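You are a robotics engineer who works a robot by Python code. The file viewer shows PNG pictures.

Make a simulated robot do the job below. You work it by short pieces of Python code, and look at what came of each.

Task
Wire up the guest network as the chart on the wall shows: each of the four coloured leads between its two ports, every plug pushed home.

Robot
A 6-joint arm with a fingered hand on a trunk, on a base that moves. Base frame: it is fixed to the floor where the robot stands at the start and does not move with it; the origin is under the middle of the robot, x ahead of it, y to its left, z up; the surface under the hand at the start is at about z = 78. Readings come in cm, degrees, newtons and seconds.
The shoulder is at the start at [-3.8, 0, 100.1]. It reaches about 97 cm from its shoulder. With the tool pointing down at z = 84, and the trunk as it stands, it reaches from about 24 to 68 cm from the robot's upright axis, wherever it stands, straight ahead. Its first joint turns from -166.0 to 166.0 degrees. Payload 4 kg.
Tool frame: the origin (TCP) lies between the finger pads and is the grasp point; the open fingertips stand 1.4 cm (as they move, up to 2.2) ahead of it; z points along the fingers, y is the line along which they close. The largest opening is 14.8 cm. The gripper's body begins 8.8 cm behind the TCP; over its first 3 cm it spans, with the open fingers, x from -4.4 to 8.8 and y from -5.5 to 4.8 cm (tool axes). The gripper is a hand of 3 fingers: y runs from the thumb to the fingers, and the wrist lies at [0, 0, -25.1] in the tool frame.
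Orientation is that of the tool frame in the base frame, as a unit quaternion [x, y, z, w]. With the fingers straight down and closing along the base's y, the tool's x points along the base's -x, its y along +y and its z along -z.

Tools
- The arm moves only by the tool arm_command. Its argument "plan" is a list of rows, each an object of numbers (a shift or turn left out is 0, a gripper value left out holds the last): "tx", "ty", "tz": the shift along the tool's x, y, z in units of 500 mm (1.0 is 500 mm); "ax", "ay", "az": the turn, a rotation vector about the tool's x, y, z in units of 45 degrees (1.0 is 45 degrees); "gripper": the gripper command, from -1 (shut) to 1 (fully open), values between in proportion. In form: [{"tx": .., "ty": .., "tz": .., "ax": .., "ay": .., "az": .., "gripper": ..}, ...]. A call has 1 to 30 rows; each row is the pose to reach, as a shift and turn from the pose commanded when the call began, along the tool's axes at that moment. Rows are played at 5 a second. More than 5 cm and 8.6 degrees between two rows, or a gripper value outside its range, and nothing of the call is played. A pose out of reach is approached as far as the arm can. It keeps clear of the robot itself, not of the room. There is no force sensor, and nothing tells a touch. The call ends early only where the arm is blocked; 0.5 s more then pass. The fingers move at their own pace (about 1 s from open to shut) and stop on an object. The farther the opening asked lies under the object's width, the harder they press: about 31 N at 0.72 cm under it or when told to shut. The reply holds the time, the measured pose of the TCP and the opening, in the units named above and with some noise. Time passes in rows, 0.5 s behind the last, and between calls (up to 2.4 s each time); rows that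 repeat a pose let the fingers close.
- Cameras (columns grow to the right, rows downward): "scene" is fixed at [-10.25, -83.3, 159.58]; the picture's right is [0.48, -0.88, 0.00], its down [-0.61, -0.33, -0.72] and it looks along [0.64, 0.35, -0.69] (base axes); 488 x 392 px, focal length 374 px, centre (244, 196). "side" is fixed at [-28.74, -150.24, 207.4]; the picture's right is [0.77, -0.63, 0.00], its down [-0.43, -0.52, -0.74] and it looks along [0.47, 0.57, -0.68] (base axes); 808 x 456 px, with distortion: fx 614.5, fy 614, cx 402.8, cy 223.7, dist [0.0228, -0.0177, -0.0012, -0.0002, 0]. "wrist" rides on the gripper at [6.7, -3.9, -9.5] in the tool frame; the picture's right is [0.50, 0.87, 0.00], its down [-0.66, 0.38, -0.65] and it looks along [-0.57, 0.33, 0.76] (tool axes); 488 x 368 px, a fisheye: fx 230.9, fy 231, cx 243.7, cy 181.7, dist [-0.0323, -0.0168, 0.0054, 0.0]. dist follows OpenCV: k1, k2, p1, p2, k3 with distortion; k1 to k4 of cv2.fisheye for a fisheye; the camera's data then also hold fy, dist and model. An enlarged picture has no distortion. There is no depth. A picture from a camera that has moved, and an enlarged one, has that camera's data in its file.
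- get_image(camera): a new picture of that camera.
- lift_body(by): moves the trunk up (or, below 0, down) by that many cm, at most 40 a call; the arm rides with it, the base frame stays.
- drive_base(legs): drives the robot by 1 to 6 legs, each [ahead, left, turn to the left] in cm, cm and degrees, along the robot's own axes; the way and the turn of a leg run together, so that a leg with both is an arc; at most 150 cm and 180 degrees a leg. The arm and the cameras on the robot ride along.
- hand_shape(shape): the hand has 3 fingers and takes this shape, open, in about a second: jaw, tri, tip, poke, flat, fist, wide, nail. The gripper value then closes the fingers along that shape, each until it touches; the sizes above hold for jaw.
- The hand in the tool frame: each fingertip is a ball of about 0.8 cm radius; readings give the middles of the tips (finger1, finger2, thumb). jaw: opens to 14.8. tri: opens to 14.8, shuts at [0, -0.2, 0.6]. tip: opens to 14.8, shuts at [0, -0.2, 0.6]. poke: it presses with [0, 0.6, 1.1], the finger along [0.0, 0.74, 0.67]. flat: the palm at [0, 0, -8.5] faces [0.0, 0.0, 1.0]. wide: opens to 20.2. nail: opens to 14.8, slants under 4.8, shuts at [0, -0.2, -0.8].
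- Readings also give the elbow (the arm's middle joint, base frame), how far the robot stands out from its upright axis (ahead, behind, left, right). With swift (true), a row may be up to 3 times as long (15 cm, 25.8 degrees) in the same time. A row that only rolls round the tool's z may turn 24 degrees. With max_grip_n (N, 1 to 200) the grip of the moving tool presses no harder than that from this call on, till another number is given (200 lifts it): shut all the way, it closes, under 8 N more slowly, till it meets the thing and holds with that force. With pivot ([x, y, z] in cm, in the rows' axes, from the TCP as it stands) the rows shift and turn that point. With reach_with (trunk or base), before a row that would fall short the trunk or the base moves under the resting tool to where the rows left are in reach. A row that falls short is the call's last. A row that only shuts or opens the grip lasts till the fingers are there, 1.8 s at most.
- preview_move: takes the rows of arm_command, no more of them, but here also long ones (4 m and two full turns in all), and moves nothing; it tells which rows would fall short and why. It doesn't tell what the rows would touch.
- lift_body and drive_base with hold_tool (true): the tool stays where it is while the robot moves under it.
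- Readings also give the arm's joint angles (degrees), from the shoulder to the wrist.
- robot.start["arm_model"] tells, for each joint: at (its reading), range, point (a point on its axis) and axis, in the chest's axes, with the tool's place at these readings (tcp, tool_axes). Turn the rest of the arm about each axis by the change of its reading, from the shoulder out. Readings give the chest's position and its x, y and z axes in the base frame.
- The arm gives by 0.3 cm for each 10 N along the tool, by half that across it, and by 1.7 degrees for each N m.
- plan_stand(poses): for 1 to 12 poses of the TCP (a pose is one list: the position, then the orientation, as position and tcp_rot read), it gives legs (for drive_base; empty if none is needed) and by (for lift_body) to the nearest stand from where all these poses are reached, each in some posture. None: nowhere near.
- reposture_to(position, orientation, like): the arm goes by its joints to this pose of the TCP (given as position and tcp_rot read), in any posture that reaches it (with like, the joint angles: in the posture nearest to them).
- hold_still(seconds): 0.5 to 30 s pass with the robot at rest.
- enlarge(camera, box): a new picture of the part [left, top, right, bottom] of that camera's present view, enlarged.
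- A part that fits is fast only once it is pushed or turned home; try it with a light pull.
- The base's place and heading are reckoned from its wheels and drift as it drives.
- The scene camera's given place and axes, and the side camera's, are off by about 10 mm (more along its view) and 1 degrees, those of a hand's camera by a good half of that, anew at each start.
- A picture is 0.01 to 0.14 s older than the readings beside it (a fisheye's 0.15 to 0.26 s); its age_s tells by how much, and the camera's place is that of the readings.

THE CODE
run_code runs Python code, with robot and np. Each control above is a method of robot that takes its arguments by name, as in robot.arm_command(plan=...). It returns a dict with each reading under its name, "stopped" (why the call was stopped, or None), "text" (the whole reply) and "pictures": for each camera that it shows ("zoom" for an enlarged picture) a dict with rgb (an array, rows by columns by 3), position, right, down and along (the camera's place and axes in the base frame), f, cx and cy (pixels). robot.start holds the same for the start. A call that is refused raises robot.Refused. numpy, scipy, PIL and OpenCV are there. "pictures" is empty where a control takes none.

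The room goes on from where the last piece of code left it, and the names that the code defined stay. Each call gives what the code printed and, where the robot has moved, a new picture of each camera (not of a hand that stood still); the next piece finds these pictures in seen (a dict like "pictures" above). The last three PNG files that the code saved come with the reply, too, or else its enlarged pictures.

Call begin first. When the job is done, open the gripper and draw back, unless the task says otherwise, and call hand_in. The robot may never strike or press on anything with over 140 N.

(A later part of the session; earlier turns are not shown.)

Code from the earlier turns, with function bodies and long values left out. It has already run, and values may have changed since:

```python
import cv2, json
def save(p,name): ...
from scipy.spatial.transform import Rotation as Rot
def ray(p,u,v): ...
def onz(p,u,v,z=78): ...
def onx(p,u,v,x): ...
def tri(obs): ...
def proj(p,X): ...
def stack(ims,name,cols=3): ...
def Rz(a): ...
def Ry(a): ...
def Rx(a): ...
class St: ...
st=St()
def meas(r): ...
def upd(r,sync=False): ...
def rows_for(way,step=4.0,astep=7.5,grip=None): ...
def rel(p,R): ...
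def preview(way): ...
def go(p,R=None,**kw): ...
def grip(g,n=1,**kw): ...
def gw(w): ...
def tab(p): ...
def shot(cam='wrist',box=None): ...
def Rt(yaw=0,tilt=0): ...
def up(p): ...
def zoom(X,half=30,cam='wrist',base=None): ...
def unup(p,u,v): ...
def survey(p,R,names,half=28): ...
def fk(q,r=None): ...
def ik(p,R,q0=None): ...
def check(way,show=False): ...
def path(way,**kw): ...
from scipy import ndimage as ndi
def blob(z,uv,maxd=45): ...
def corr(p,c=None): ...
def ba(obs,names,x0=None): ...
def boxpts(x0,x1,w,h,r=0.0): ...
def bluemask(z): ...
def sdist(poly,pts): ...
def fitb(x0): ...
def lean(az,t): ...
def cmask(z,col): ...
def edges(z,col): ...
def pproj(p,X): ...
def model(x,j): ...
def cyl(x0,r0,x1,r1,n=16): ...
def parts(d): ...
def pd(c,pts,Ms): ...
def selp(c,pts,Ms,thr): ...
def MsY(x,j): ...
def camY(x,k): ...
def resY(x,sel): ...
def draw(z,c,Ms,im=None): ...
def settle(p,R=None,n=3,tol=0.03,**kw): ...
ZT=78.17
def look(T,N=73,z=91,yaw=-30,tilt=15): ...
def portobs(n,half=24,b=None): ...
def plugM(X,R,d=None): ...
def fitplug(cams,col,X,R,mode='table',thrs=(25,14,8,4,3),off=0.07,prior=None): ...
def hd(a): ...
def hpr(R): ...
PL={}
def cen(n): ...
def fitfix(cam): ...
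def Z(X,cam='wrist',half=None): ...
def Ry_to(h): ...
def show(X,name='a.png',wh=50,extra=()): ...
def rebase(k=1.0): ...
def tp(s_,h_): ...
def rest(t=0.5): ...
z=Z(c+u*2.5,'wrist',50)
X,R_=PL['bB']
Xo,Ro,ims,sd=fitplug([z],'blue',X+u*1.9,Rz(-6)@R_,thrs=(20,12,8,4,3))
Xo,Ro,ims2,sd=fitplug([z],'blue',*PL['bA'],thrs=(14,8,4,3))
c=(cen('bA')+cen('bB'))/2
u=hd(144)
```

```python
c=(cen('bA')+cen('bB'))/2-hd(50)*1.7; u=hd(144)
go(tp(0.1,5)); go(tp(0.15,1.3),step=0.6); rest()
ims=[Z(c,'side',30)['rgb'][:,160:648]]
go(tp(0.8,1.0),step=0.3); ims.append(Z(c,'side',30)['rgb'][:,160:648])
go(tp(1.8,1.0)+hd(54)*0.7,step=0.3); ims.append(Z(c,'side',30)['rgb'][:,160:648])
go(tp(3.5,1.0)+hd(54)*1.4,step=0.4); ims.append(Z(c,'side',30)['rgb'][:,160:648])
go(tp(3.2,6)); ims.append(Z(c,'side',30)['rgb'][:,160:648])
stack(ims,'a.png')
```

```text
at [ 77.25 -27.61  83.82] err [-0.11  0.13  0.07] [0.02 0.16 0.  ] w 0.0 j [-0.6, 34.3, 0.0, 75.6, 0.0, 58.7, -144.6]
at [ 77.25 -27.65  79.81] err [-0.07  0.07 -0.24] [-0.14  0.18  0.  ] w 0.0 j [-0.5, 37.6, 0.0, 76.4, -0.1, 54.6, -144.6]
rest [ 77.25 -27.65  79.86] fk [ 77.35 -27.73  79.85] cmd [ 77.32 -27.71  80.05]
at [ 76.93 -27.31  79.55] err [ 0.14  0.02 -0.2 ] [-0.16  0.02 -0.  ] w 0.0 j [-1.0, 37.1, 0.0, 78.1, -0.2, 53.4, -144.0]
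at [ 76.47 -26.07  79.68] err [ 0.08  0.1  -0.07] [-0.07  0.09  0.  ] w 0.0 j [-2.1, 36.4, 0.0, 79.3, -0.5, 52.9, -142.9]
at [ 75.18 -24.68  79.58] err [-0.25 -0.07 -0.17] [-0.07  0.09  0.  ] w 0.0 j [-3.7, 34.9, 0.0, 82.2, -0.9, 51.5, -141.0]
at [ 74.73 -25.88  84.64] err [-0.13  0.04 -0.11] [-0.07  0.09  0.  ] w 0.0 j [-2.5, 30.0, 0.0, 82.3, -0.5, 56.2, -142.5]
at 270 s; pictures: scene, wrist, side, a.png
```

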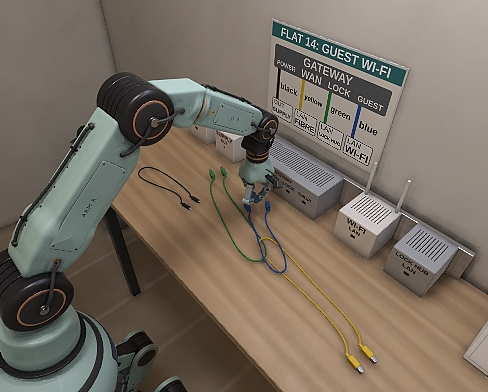

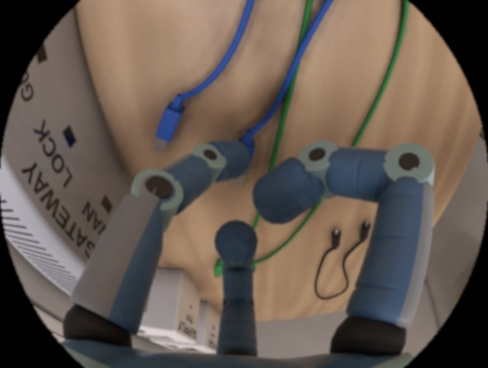

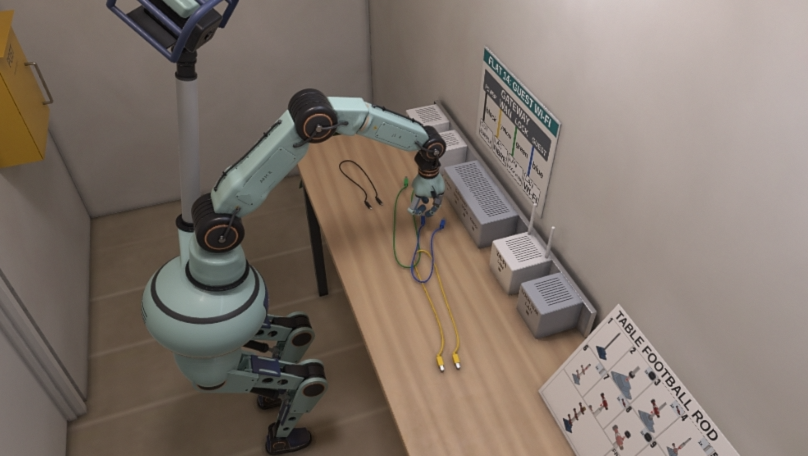

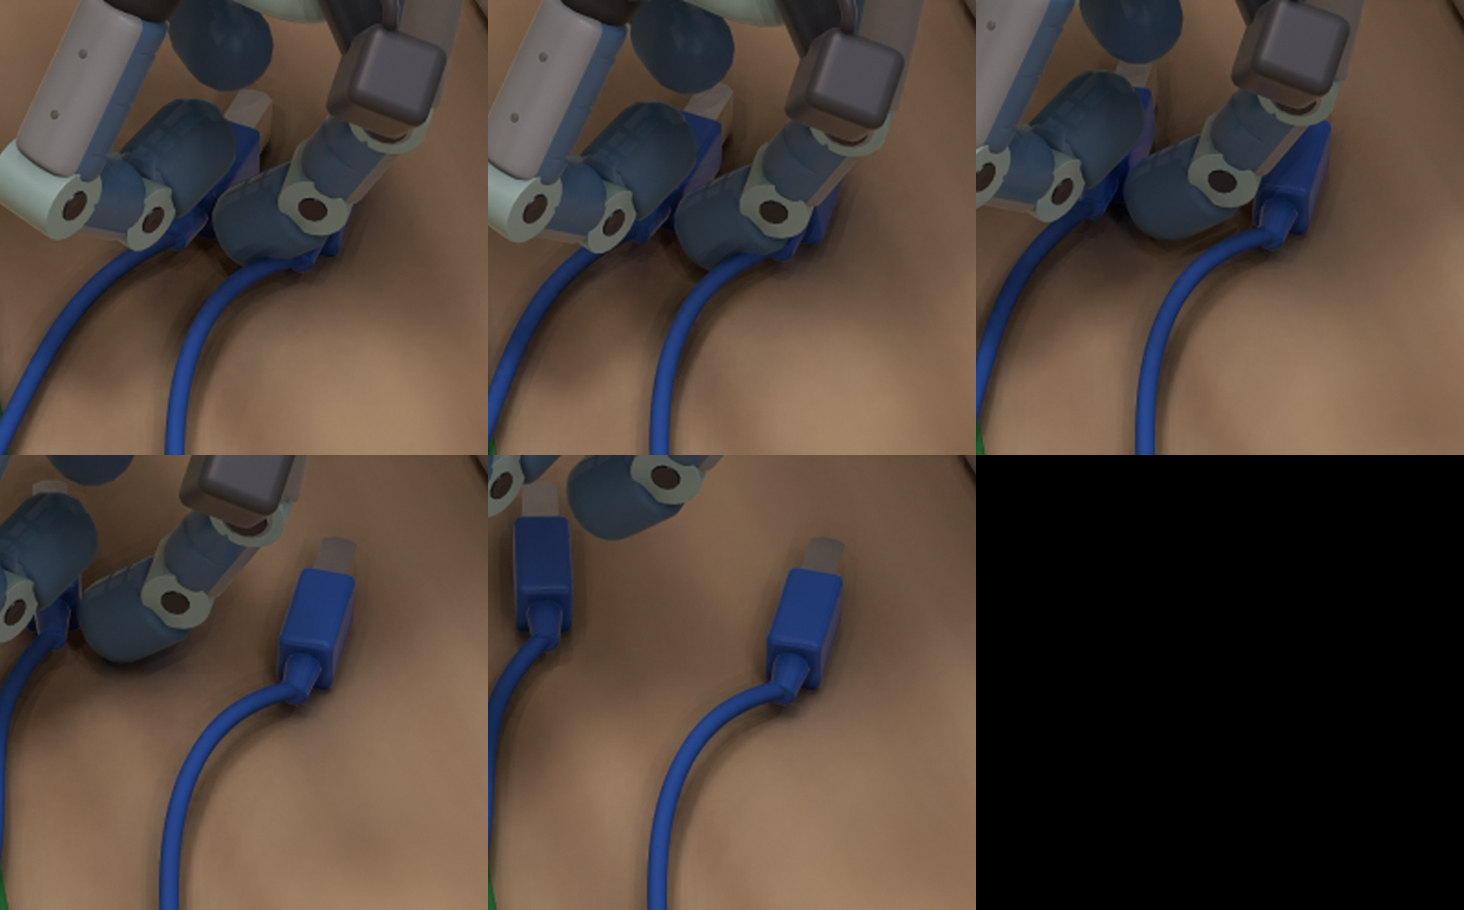

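```python
def locate(n,col,guess,heading,roll=90,cams=None,zc=None):
    zc=(ZT+0.77 if abs(roll)>45 else ZT+0.62) if zc is None else zc
    cams=cams or [Z([guess[0],guess[1],zc],'wrist',55)]
    z=cams[0]; pxcm=z['f']/np.linalg.norm(z['position']-[guess[0],guess[1],zc])
    k=int(pxcm*0.95)|1
    m=cv2.morphologyEx(cmask(z,col).astype(np.uint8),cv2.MORPH_OPEN,cv2.getStructuringElement(cv2.MORPH_ELLIPSE,(k,k)))
    L,kk=ndi.label(m); cs=[onz(z,q[1],q[0],zc) for q in ndi.center_of_mass(m,L,range(1,kk+1))]
    cc=min(cs,key=lambda q:np.linalg.norm(q[:2]-np.array(guess[:2])))
    best=None; E=edges(z,col)
    for dh in np.arange(-45,46,5):
        R=Rz(heading+dh)@Rx(roll); M=plugM(cc+R[:,0]*1.3,R); sc=np.sum(np.exp(-(pd(z,E,M)/4)**2))
        if best is None or sc>best[0]: best=(sc,R)
    R=best[1]
    Xo,Ro,ims,sd=fitplug(cams,col,cc+R[:,0]*1.3,R,thrs=(14,8,4,3)); PL[n]=(Xo,Ro); print(n,Xo,hpr(Ro)); return ims
go([72,-24,87],Ry_to(-25))
ims=locate('bB','blue',[74,-23.5],65,cams=[Z([74,-23.5,79],'side')])
c=cen('bB'); h0=hpr(PL['bB'][1])[0]; u=hd(h0-90)
go(tp(-2,5),Ry_to(h0-90)); rest(); rebase()
go(tp(-2,1.6),step=1); rest()
for s_,h_ in [(-1.35,1.6),(-0.8,1.95),(-0.2,2.2),(0.5,2.25),(1.1,2.15),(1.4,2.0)]:
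    go(tp(s_,h_),step=0.3)
    if s_>-0.5: ims.append(Z(c,'side',30)['rgb'][:,160:648])
for h_ in [2.3,3.0,6]:
    go(tp(1.4,h_),step=0.3); ims.append(Z(c,'side',30)['rgb'][:,160:648])
ims[0]=ims[0][:,160:648]
stack(ims,'a.png',4)
```

```text
at [ 72.23 -24.04  86.82] err [ 0.23 -0.04 -0.18] [-0.17 -0.15 -0.2 ] w 0.0 j [-4.7, 25.0, 0.0, 87.5, -1.2, 56.3, 29.4]
bB [ 75.16 -21.76  78.94] [70.37  0.   90.  ]
at [ 72.75 -22.35  83.61] err [-0.1  -0.07 -0.14] [-0.16  0.   -0.19] w 0.0 j [-6.2, 28.7, 0.0, 86.9, -1.7, 53.2, 25.8]
rest [ 72.74 -22.37  83.63] fk [ 72.94 -22.35  83.65] cmd [ 72.85 -22.28  83.75]
at [ 72.93 -22.11  80.3 ] err [ 0.08  0.17 -0.05] [-0.16  0.    0.1 ] w 0.0 j [-6.4, 31.6, 0.0, 87.7, -1.7, 49.5, 26.1]
rest [ 72.94 -22.12  80.31] fk [ 72.95 -22.18  80.27] cmd [ 72.85 -22.28  80.35]
at [ 73.49 -22.26  80.2 ] err [ 0.02  0.24 -0.15] [-0.16  0.    0.  ] w 0.0 j [-6.2, 32.4, 0.0, 86.2, -1.6, 50.3, 25.9]
at [ 74.07 -22.4   80.76] err [0.08 0.29 0.06] [-0. -0. -0.] w 0.0 j [-6.0, 32.7, 0.0, 84.7, -1.5, 51.4, 25.7]
at [ 74.67 -22.52  81.  ] err [0.12 0.37 0.05] [-0. -0. -0.] w 0.0 j [-5.8, 33.2, 0.0, 83.3, -1.5, 52.3, 25.4]
at [ 75.18 -22.95  81.11] err [-0.03  0.18  0.11] [-0. -0. -0.] w 0.0 j [-5.4, 34.0, 0.0, 81.6, -1.4, 53.2, 24.9]
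at [ 75.96 -23.14  80.89] err [ 0.19  0.18 -0.01] [-0. -0. -0.] w 0.0 j [-5.2, 35.0, 0.0, 79.6, -1.3, 54.1, 24.6]
at [ 76.26 -23.17  80.99] err [0.2  0.26 0.24] [-0.   -0.16  0.  ] w 0.0 j [-5.0, 35.3, 0.0, 79.2, -1.2, 54.2, 24.4]
at [ 76.17 -23.26  81.13] err [0.12 0.17 0.08] [-0. -0. -0.] w 0.0 j [-5.0, 35.0, 0.0, 79.2, -1.2, 54.5, 24.4]
at [ 76.28 -23.2   81.81] err [0.22 0.23 0.06] [-0. -0. -0.] w 0.0 j [-5.1, 34.6, 0.0, 78.7, -1.3, 55.4, 24.5]
at [ 76.3  -23.21  84.77] err [0.25 0.21 0.02] [-0. -0. -0.] w 0.0 j [-5.1, 32.5, 0.0, 77.5, -1.2, 58.7, 24.4]
at 289 s; pictures: scene, wrist, side, a.png
```

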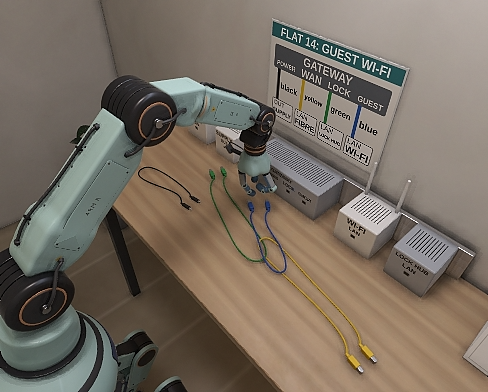

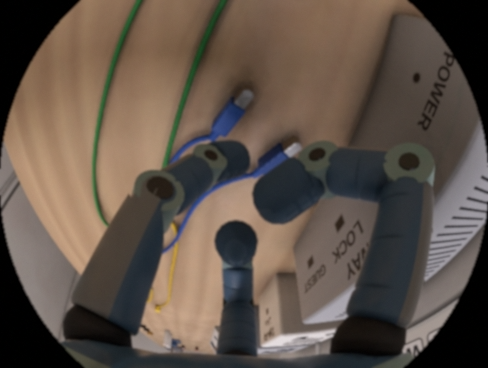

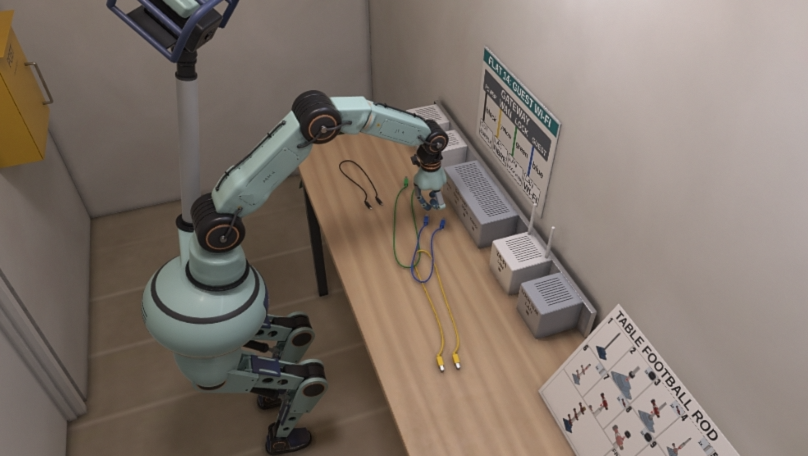

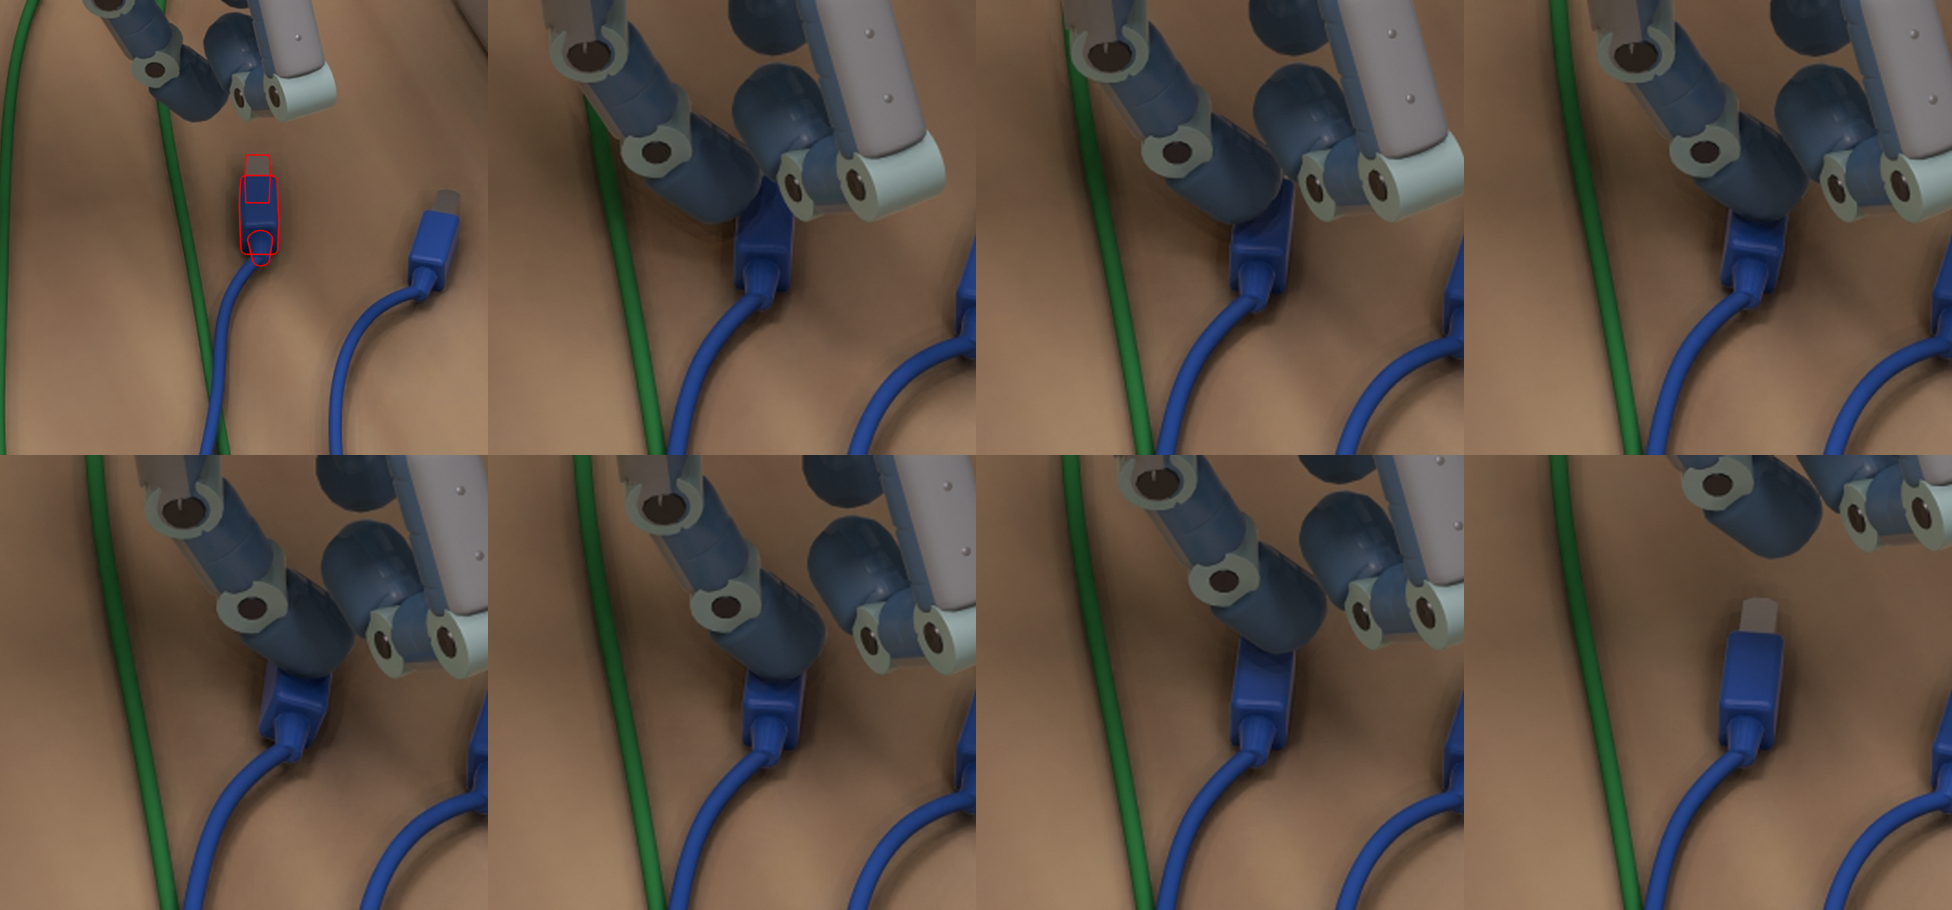

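```python
go([70,-24,89],Ry_to(0)); upd(robot.hand_shape(shape='jaw')); grip(gw(4.0),3); grip(gw(2.1),4)
def rollR(h,beta,theta=0):
    a=hd(h); l=hd(h+90)
    return Rot.from_rotvec(a*np.radians(beta)).as_matrix()@Rot.from_rotvec(-l*np.radians(theta)).as_matrix()@Ry_to(h)
go([74.5,-24,85],rollR(68,0)); rest(); rebase()
ims=locate('bB','blue',[75.2,-23],68,cams=[Z([75.2,-23,79],'wrist',55),Z([75.2,-23,79],'side')])
ims[1]=ims[1][:,160:648]
stack(ims,'a.png'); print(st.r['fingertips'])
```

```text
at [ 70.14 -23.82  89.01] err [0.14 0.18 0.01] [-0.07 -0.09  0.2 ] w 0.0 j [-4.9, 20.7, 0.0, 91.4, -1.1, 56.5, 4.2]
grip 4.0 [[2.36, 1.41, 0.55], [-2.32, 1.42, 0.61], [-0.04, -2.76, 0.63]] None
grip 2.18 [[1.66, 0.85, 0.62], [-1.64, 0.94, 0.58], [0.02, -1.95, 0.61]] None
at [ 74.68 -23.72  85.22] err [0.18 0.28 0.22] [0.01 0.34 0.4 ] w 2.18 j [-4.7, 29.8, 0.0, 81.7, -1.1, 57.4, -64.3]
rest [ 74.68 -23.73  85.21] fk [ 74.68 -23.66  85.24] cmd [ 74.5 -24.   85. ]
bB [ 76.31 -21.78  78.98] [63.94  0.   90.  ]
[[1.66, 0.85, 0.62], [-1.64, 0.94, 0.58], [0.02, -1.95, 0.61]]
at 298 s; pictures: scene, wrist, side, a.png
```

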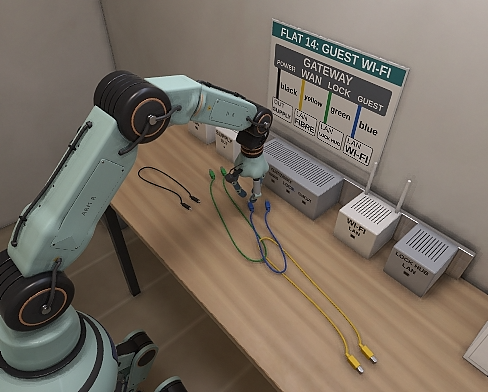

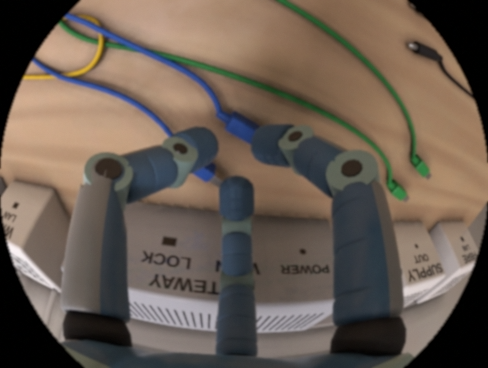

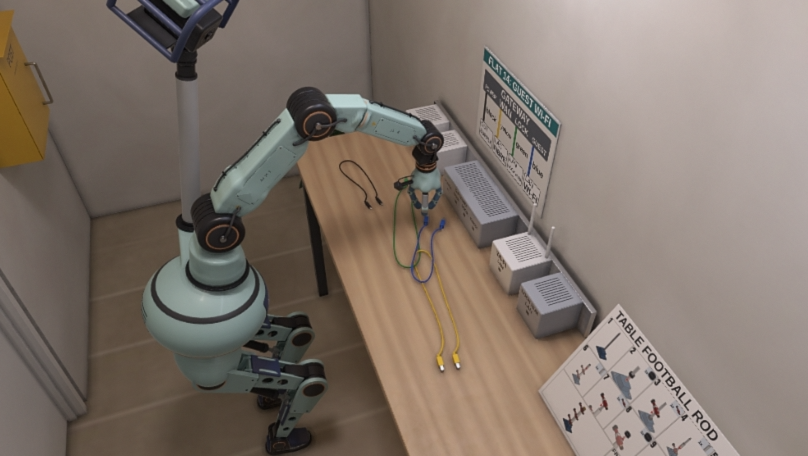

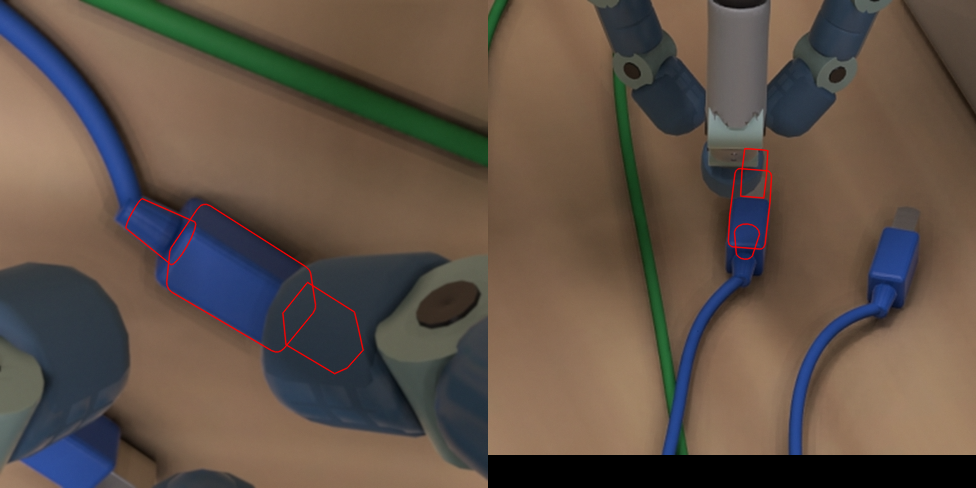

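```python
def cmask(z,col):
    a=ndi.gaussian_filter(z['rgb'].astype(float),(0.7,0.7,0)); s_=a.sum(2)+10
    if col=='blue':
        core=ndi.binary_opening((a[...,2]-a[...,1])/s_>0.21,iterations=1)
        return ((a[...,2]-a[...,0])/s_>0.08)&ndi.binary_dilation(core,iterations=3)
    if col=='yellow': return (a[...,1]-a[...,2])/s_>0.2
    if col=='green':
        core=ndi.binary_opening((a[...,1]-np.maximum(a[...,0],a[...,2]))/s_>0.14,iterations=1)
        return ((a[...,1]-a[...,0])/s_>0.07)&ndi.binary_dilation(core,iterations=3)
    if col=='black': return (a.max(2)<0.52*np.median(a.max(2)))&(a[...,2]-a[...,0]<8)
def edges(z,col):
    m=cmask(z,col); a=ndi.gaussian_filter(z['rgb'].astype(float),(0.7,0.7,0)); s_=a.sum(2)+10
    fing=((a[...,2]-a[...,0])/s_>0.03)|((a[...,1]-a[...,0])/s_>0.015)
    fing=ndi.binary_dilation(ndi.binary_opening(fing&~ndi.binary_dilation(m,iterations=1),iterations=2),iterations=6)
    cs,_=cv2.findContours(m.astype(np.uint8),cv2.RETR_LIST,cv2.CHAIN_APPROX_NONE)
    cs=[c[:,0] for c in cs if len(c)>60]
    if not cs: return np.zeros((0,2))
    pts=np.vstack(cs); pts=pts[~fing[pts[:,1],pts[:,0]]].astype(float); H,W=m.shape
    return pts[(pts.min(1)>2)&(pts[:,0]<W-3)&(pts[:,1]<H-3)]
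go([76,-23,87.5],rollR(66,0)); rest()
ims=locate('bB','blue',[75.4,-23.5],66,cams=[Z([75.4,-23.5,79],'wrist',50),Z([75.2,-23,79],'side')])
ims[1]=ims[1][:,160:648]
stack(ims,'a.png')
```

```text
at [ 75.92 -22.98  87.55] err [-0.08  0.02  0.05] [ 0.01  0.23 -0.33] w 2.18 j [-5.4, 30.3, 0.0, 76.7, -1.2, 62.0, -61.0]
rest [ 75.92 -22.99  87.54] fk [ 75.92 -22.93  87.45] cmd [ 76.  -23.   87.5]
bB [ 76.23 -22.17  78.88] [63.75  0.   90.  ]
at 299 s; pictures: scene, wrist, side, a.png
```

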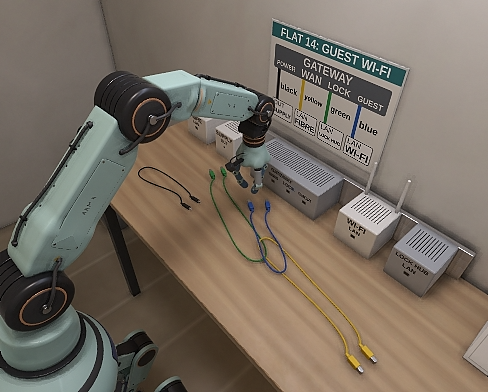

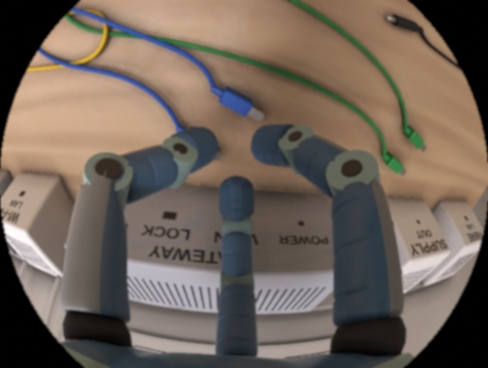

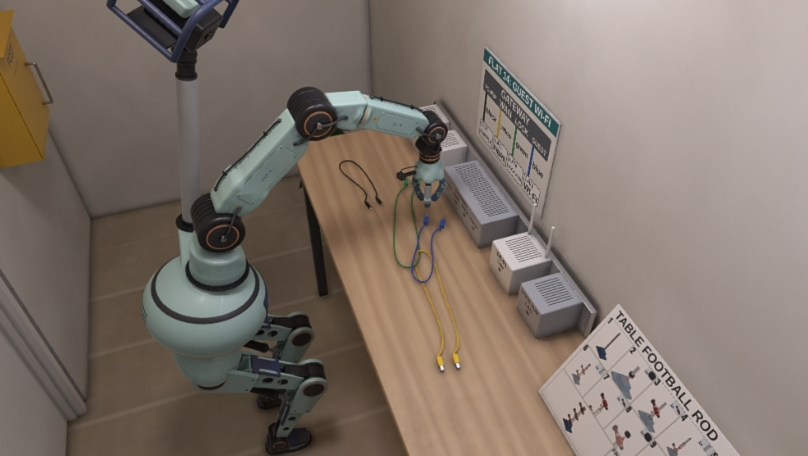

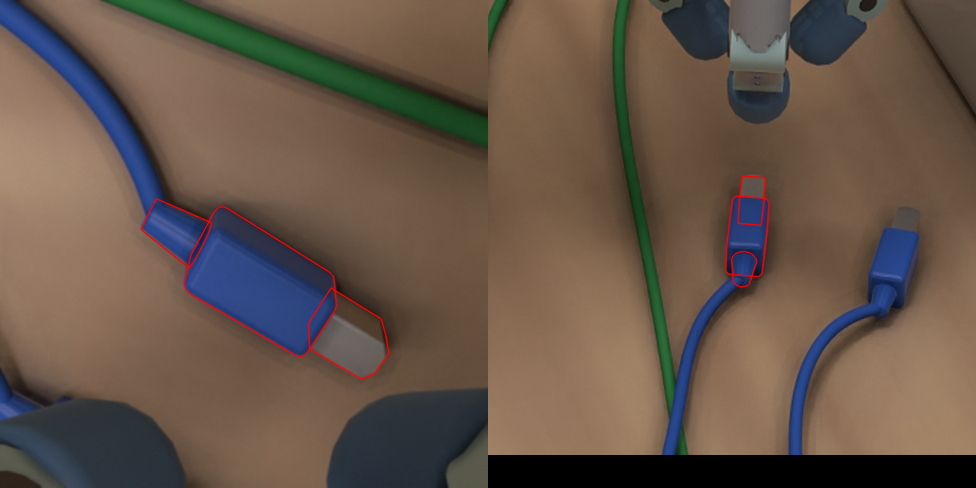

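```python
def setup_roll(n,back=1.75,beta=18,theta=0):
    global RX,Rh,Ra,Rl,RR,AT
    X,R=PL[n]; Rh=hpr(R)[0]; Ra=hd(Rh); Rl=hd(Rh+90)
    RX=np.array([X[0],X[1],ZT])-Ra*back+Rl*0.6     # pivot edge
    RR=rollR(Rh,beta,theta); ft=np.array(st.r['fingertips']); x=(ft[0,0]-ft[1,0])/2
    AT=np.array([x,x*0.577,0.6])
def Apos(s,h,R=None): return RX+Rl*s+[0,0,h]-(RR if R is None else R)@AT
def sv(X,half=26): return Z(X,'side',half)['rgb'][:,160:648]
setup_roll('bB')
go(Apos(-0.65,4.5),RR); rest(); rebase()
go(Apos(-0.65,2.7),step=0.5); rest()
ims=[sv(RX+[0,0,1.2])]
go(Apos(-0.65,2.2),step=0.2); rest(); ims.append(sv(RX+[0,0,1.2]))
for s_,h_ in [(-0.09,2.36),(0.51,2.42),(1.04,2.36),(1.5,2.18)]:
    go(Apos(s_,h_),step=0.2); ims.append(sv(RX+[0,0,1.2]))
stack(ims,'a.png')
```

```text
at [ 76.49 -25.44  82.9 ] err [-0.16 -0.05  0.17] [ 0.1   0.07 -0.04] w 2.18 j [0.4, 47.1, 0.0, 54.4, 7.7, 83.7, -67.1]
rest [ 76.52 -25.34  82.73] fk [ 76.56 -25.27  82.78] cmd [ 76.65 -25.39  82.73]
at [ 76.65 -25.54  80.77] err [-0.   -0.14 -0.16] [ 0.11 -0.12 -0.02] w 2.17 j [0.4, 48.8, 0.0, 54.3, 7.6, 82.0, -67.3]
rest [ 76.66 -25.56  80.77] fk [ 76.77 -25.39  80.78] cmd [ 76.65 -25.39  80.93]
at [ 76.64 -25.44  80.56] err [-0.01 -0.05  0.13] [ 0.33 -0.38  0.08] w 2.17 j [0.5, 48.9, 0.0, 54.6, 7.8, 81.4, -67.5]
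rest [ 76.65 -25.48  80.52] fk [ 76.72 -25.43  80.51] cmd [ 76.65 -25.39  80.43]
at [ 76.27 -25.36  80.47] err [ 0.12 -0.21 -0.12] [ 0.23 -0.24  0.06] w 2.24 j [0.3, 48.1, 0.0, 56.2, 7.8, 80.6, -67.3]
at [ 75.6  -24.99  80.55] err [-0.01 -0.11 -0.1 ] [ 0.15 -0.01  0.19] w 2.24 j [0.1, 47.0, 0.0, 58.4, 7.8, 79.7, -67.3]
at [ 75.24 -24.94  80.56] err [ 0.1  -0.3  -0.03] [ 0.1  -0.23 -0.03] w 2.22 j [-0.1, 46.0, 0.0, 60.5, 7.8, 78.5, -67.2]
at [ 74.78 -24.56  80.37] err [ 0.06 -0.12 -0.04] [-0.01 -0.11 -0.01] w 2.15 j [-0.3, 45.4, 0.0, 62.2, 7.8, 77.4, -67.2]
at 308 s; pictures: scene, wrist, side, a.png
```

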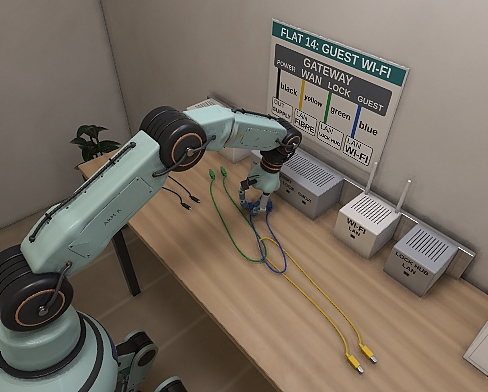

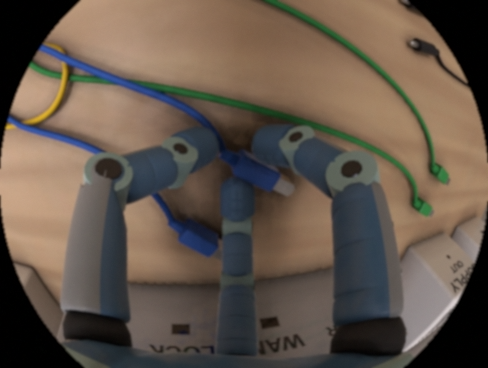

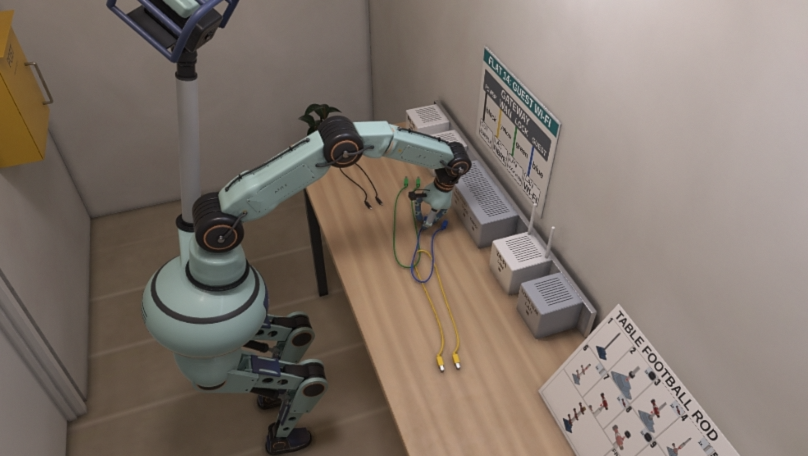

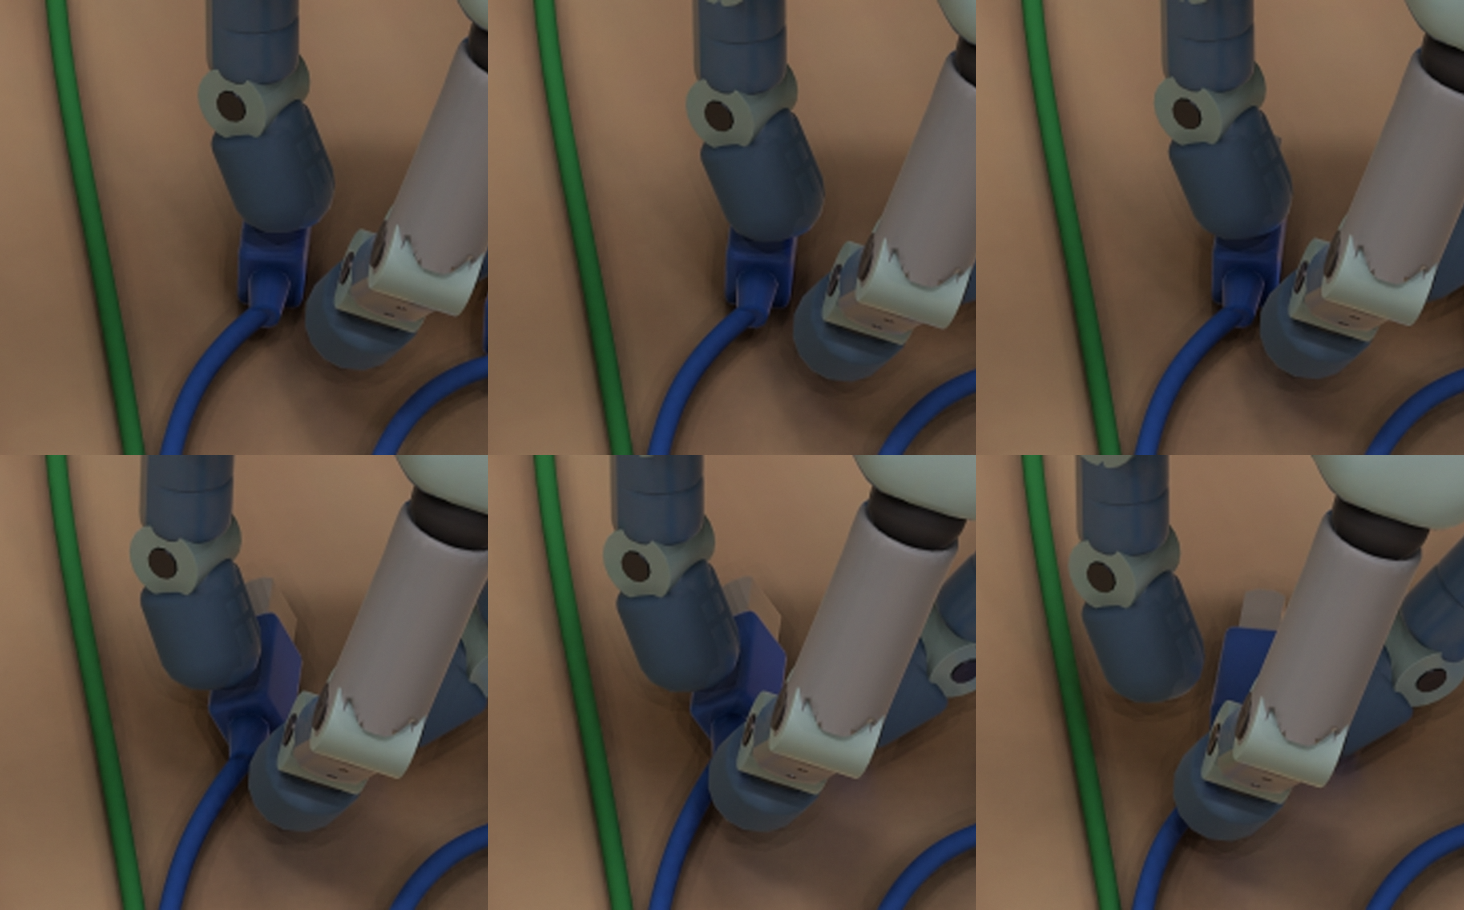

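```python
def loc2(n,col,mode='table',cams=None,**kw):
    X,R=PL[n]; cams=cams or [Z(X-R[:,0]*1.0,'wrist',48)]
    Xo,Ro,ims,sd=fitplug(cams,col,X,R,mode,**kw); PL[n]=(Xo,Ro); print(n,Xo,hpr(Ro),'sd',sd); return ims
ims=loc2('bB','blue')
X,R=PL['bB']; print('in tool',st.R.T@(X-st.p))
setup_roll('bB',beta=28)
def mid(s,h,R=None,rho=1.75): return RX+Rl*s+[0,0,h]-(RR if R is None else R)@np.array([0,rho/2,0.6])
go(mid(-0.72,1.68),RR,step=0.3,astep=3); rest()
ims+=[sv(RX+[0,0,1.2])]
grip(gw(1.6),3,max_grip_n=10); ims+=[sv(RX+[0,0,1.2])]
grip(gw(1.2),3); ims+=[sv(RX+[0,0,1.2])]
grip(gw(0.8),3); ims+=[sv(RX+[0,0,1.2])]
ims+=loc2('bB','blue','free')
stack(ims,'a.png')
```

```text
bB [ 76.23 -22.36  78.89] [61.05  0.   90.  ] sd [0.07 0.07 0.05 1.   1.   0.17]
in tool [-0.75  2.62  1.32]
at [ 75.46 -25.1   80.19] err [ 0.15 -0.25 -0.19] [-0.18 -0.11 -0.03] w 2.15 j [1.9, 55.5, 0.0, 44.5, 12.2, 94.1, -65.8]
rest [ 75.47 -25.08  80.21] fk [ 75.42 -24.97  80.23] cmd [ 75.31 -24.85  80.38]
grip 1.57 [[1.31, 0.77, 0.48], [-1.34, 0.72, 0.48], [0.05, -1.54, 0.58]] None
grip 1.33 [[1.08, 0.3, 0.43], [-1.08, 0.36, 0.31], [-0.05, -0.59, 0.17]] None
grip 1.36 [[1.08, 0.3, 0.43], [-1.08, 0.36, 0.31], [0.01, -0.67, 0.05]] None
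bB [ 76.26 -22.37  78.89] [63.42  0.31 90.11] sd [ 0.49  0.9   0.99 19.81 19.73  2.64]
at 313 s; pictures: scene, wrist, side, a.png
```

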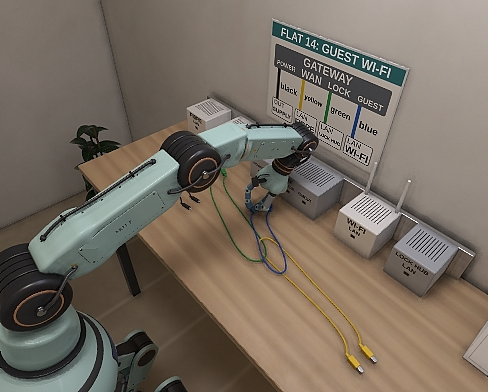

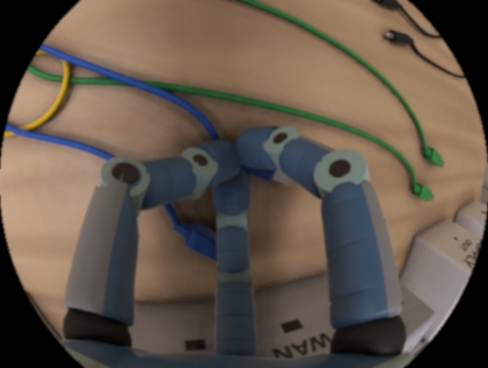

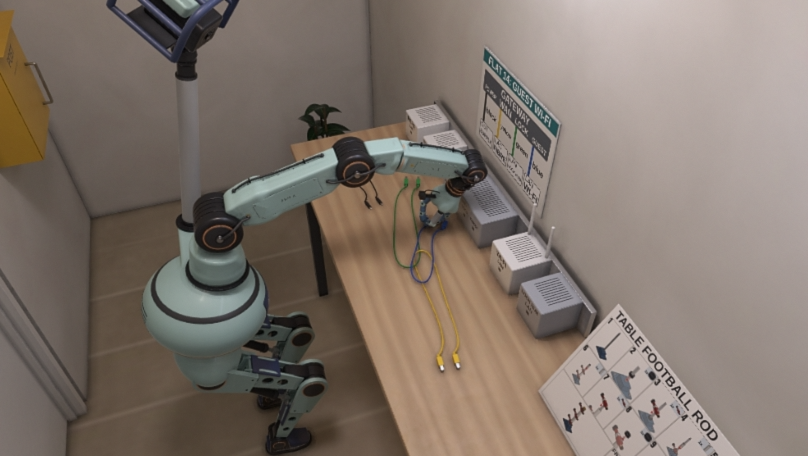

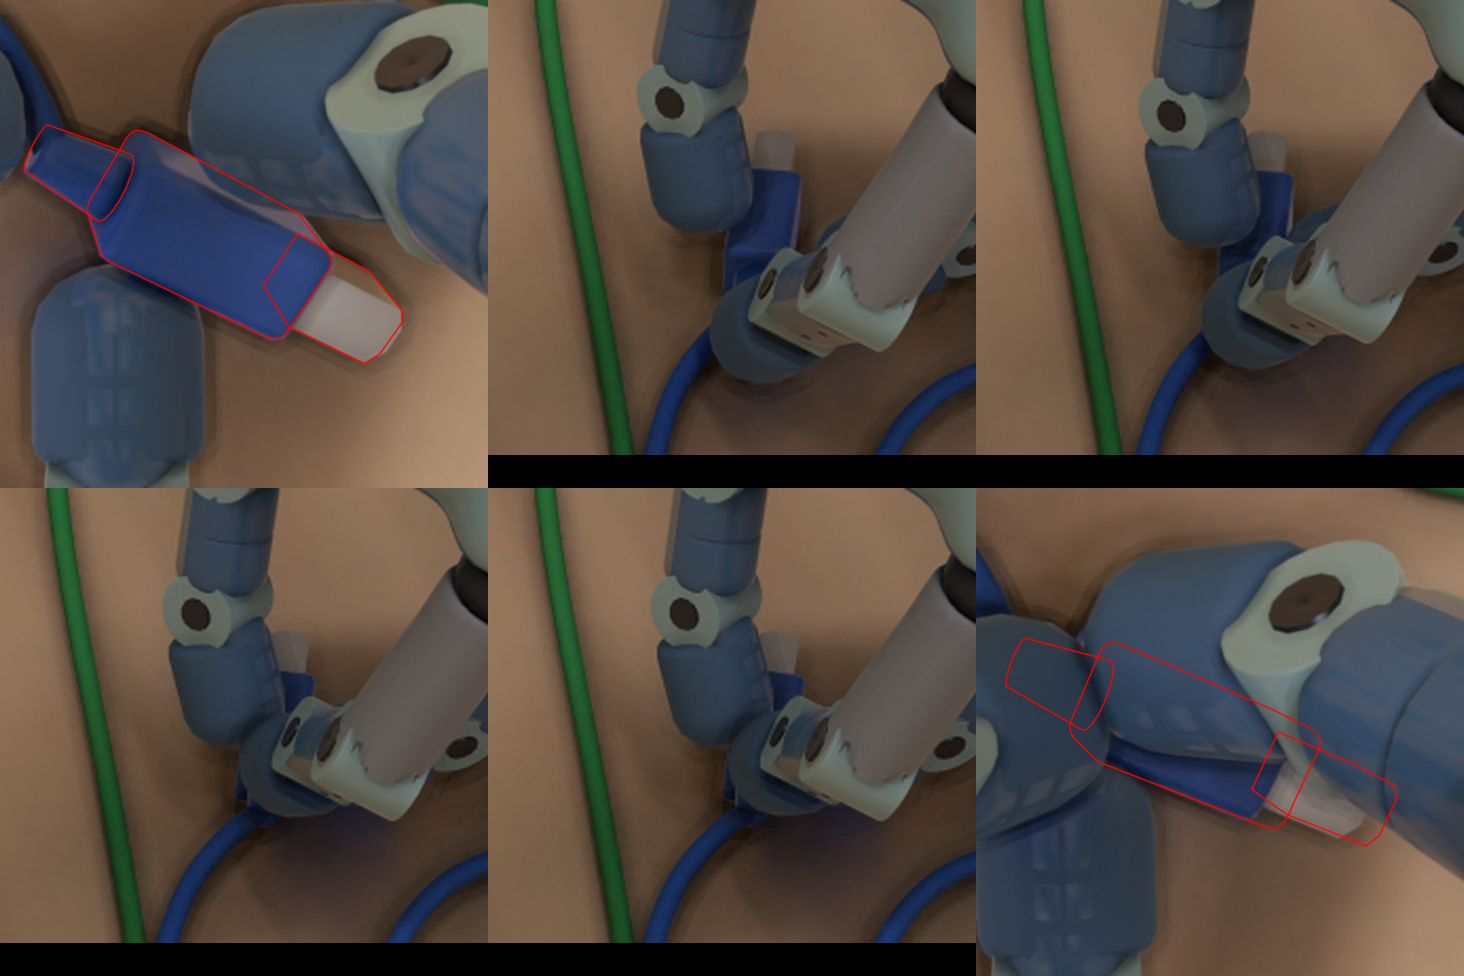

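```python
go(st.cp+[-1,0,3],step=0.6); go(st.cp+[-3,0,3],rollR(Rh,0),step=1,astep=4); print(st.r['fingertips'])
zs_=[Z(st.p+st.R@[0,1,0.6],'wrist',55),Z(st.p,'scene'),Z(st.p,'side',30)]
stack([up(zs_[0]),zs_[1]['rgb'],zs_[2]['rgb'][:,160:648]],'a.png')
```

```text
at [ 74.58 -25.09  83.31] err [ 0.27 -0.24 -0.07] [-0.1  -0.23 -0.17] w 1.35 j [1.9, 50.9, 0.0, 48.7, 12.2, 94.4, -65.8]
at [ 71.45 -24.98  86.43] err [ 0.14 -0.13  0.05] [ 0.23 -0.02  0.05] w 1.31 j [-3.5, 24.1, 0.0, 89.9, -0.7, 54.7, -58.2]
[[1.08, 0.3, 0.43], [-1.02, 0.16, 0.35], [0.01, -0.65, 0.24]]
at 316 s; pictures: scene, wrist, side, a.png
```

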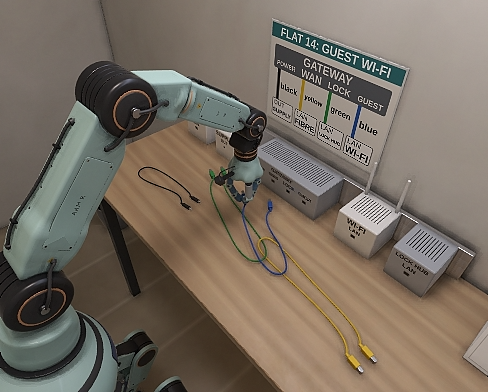

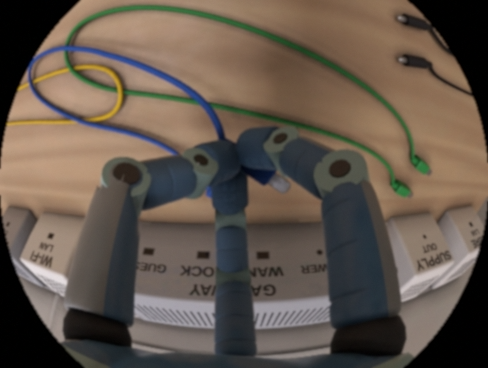

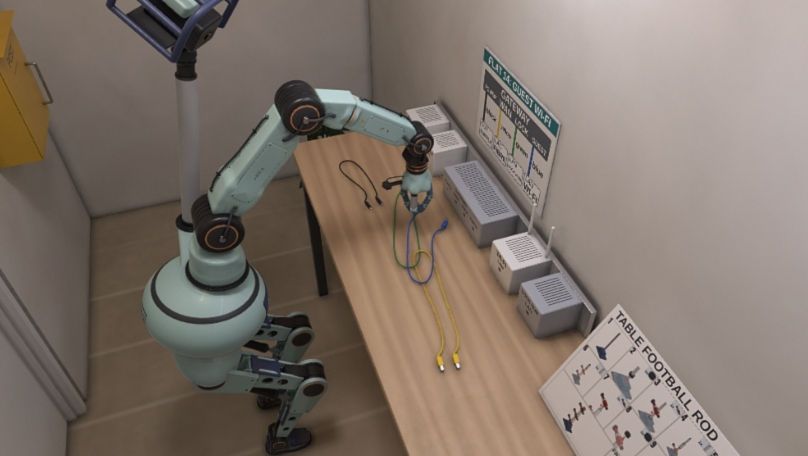

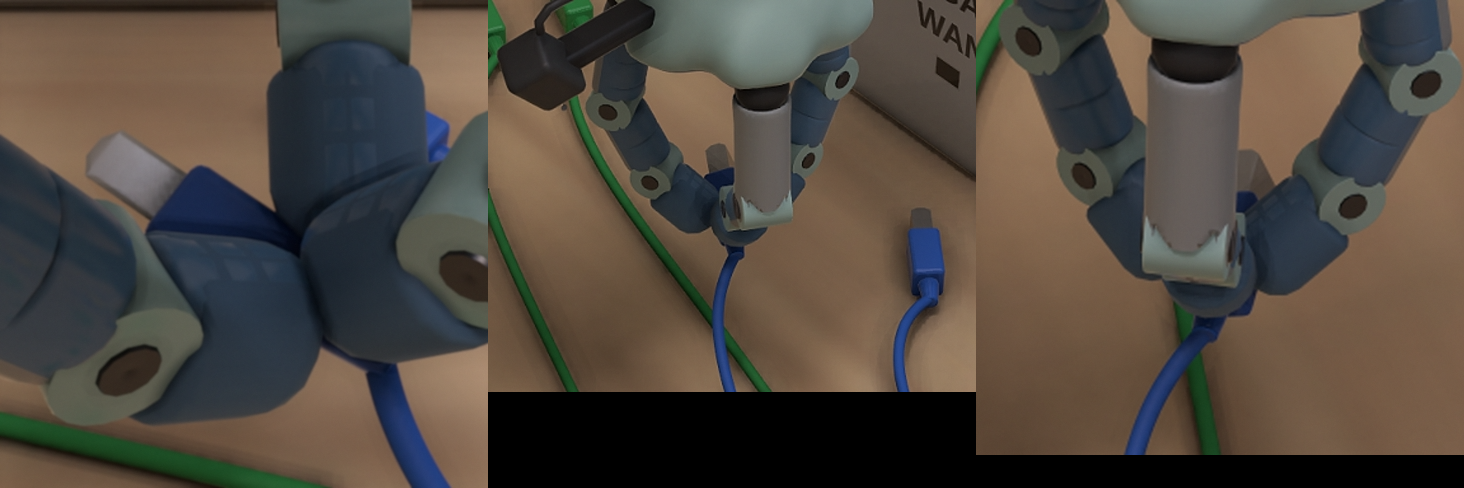

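```python
def totool(c,p=None,R=None):
    p=c['tp'] if p is None else p; R=c['tR'] if R is None else R
    q=dict(c); q['position']=R.T@(c['position']-p)
    for k in('right','down','along'): q[k]=R.T@c[k]
    return q
def views3(X,wh=52):
    return [Z(X,'wrist',wh),Z(X,'scene',26),Z(X,'side',26)]
def crop(im): return im[:,160:648] if im.shape[1]>600 else im
HV=[totool(z) for z in zs_]
Rin=rollR(0,28).T@Rx(90); Xin=np.array([0,2.3,1.3])
go([70,-30,88],rollR(0,0),step=1.5,astep=6); rest()
HV+=[totool(z) for z in views3(st.p+st.R@Xin)[1:]]
go([72,-32,88],rollR(0,-58,0),step=1.5,astep=6); rest()
V=views3(st.p+st.R@Xin); HV+=[totool(z) for z in V]
print(st.r['fingertips'])
stack([crop(z['rgb']) for z in HV[3:]],'a.png')
```

```text
at [ 70.15 -30.12  87.82] err [ 0.15 -0.12 -0.18] [-0.03  0.16 -0.06] w 1.31 j [2.3, 21.4, 0.0, 92.3, 0.5, 55.1, -3.5]
rest [ 70.14 -30.1   87.82] fk [ 70.07 -30.05  87.77] cmd [ 70. -30.  88.]
at [ 72.07 -32.12  87.76] err [ 0.07 -0.12 -0.24] [ 0.07  0.15 -0.07] w 1.28 j [-17.8, 37.7, 0.0, 84.9, -58.6, 81.1, 45.9]
rest [ 72.04 -32.13  87.76] fk [ 72.16 -31.95  87.83] cmd [ 72. -32.  88.]
[[1.06, 0.38, 0.43], [-1.02, 0.16, 0.35], [0.01, -0.65, 0.24]]
at 322 s; pictures: scene, wrist, side, a.png
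```

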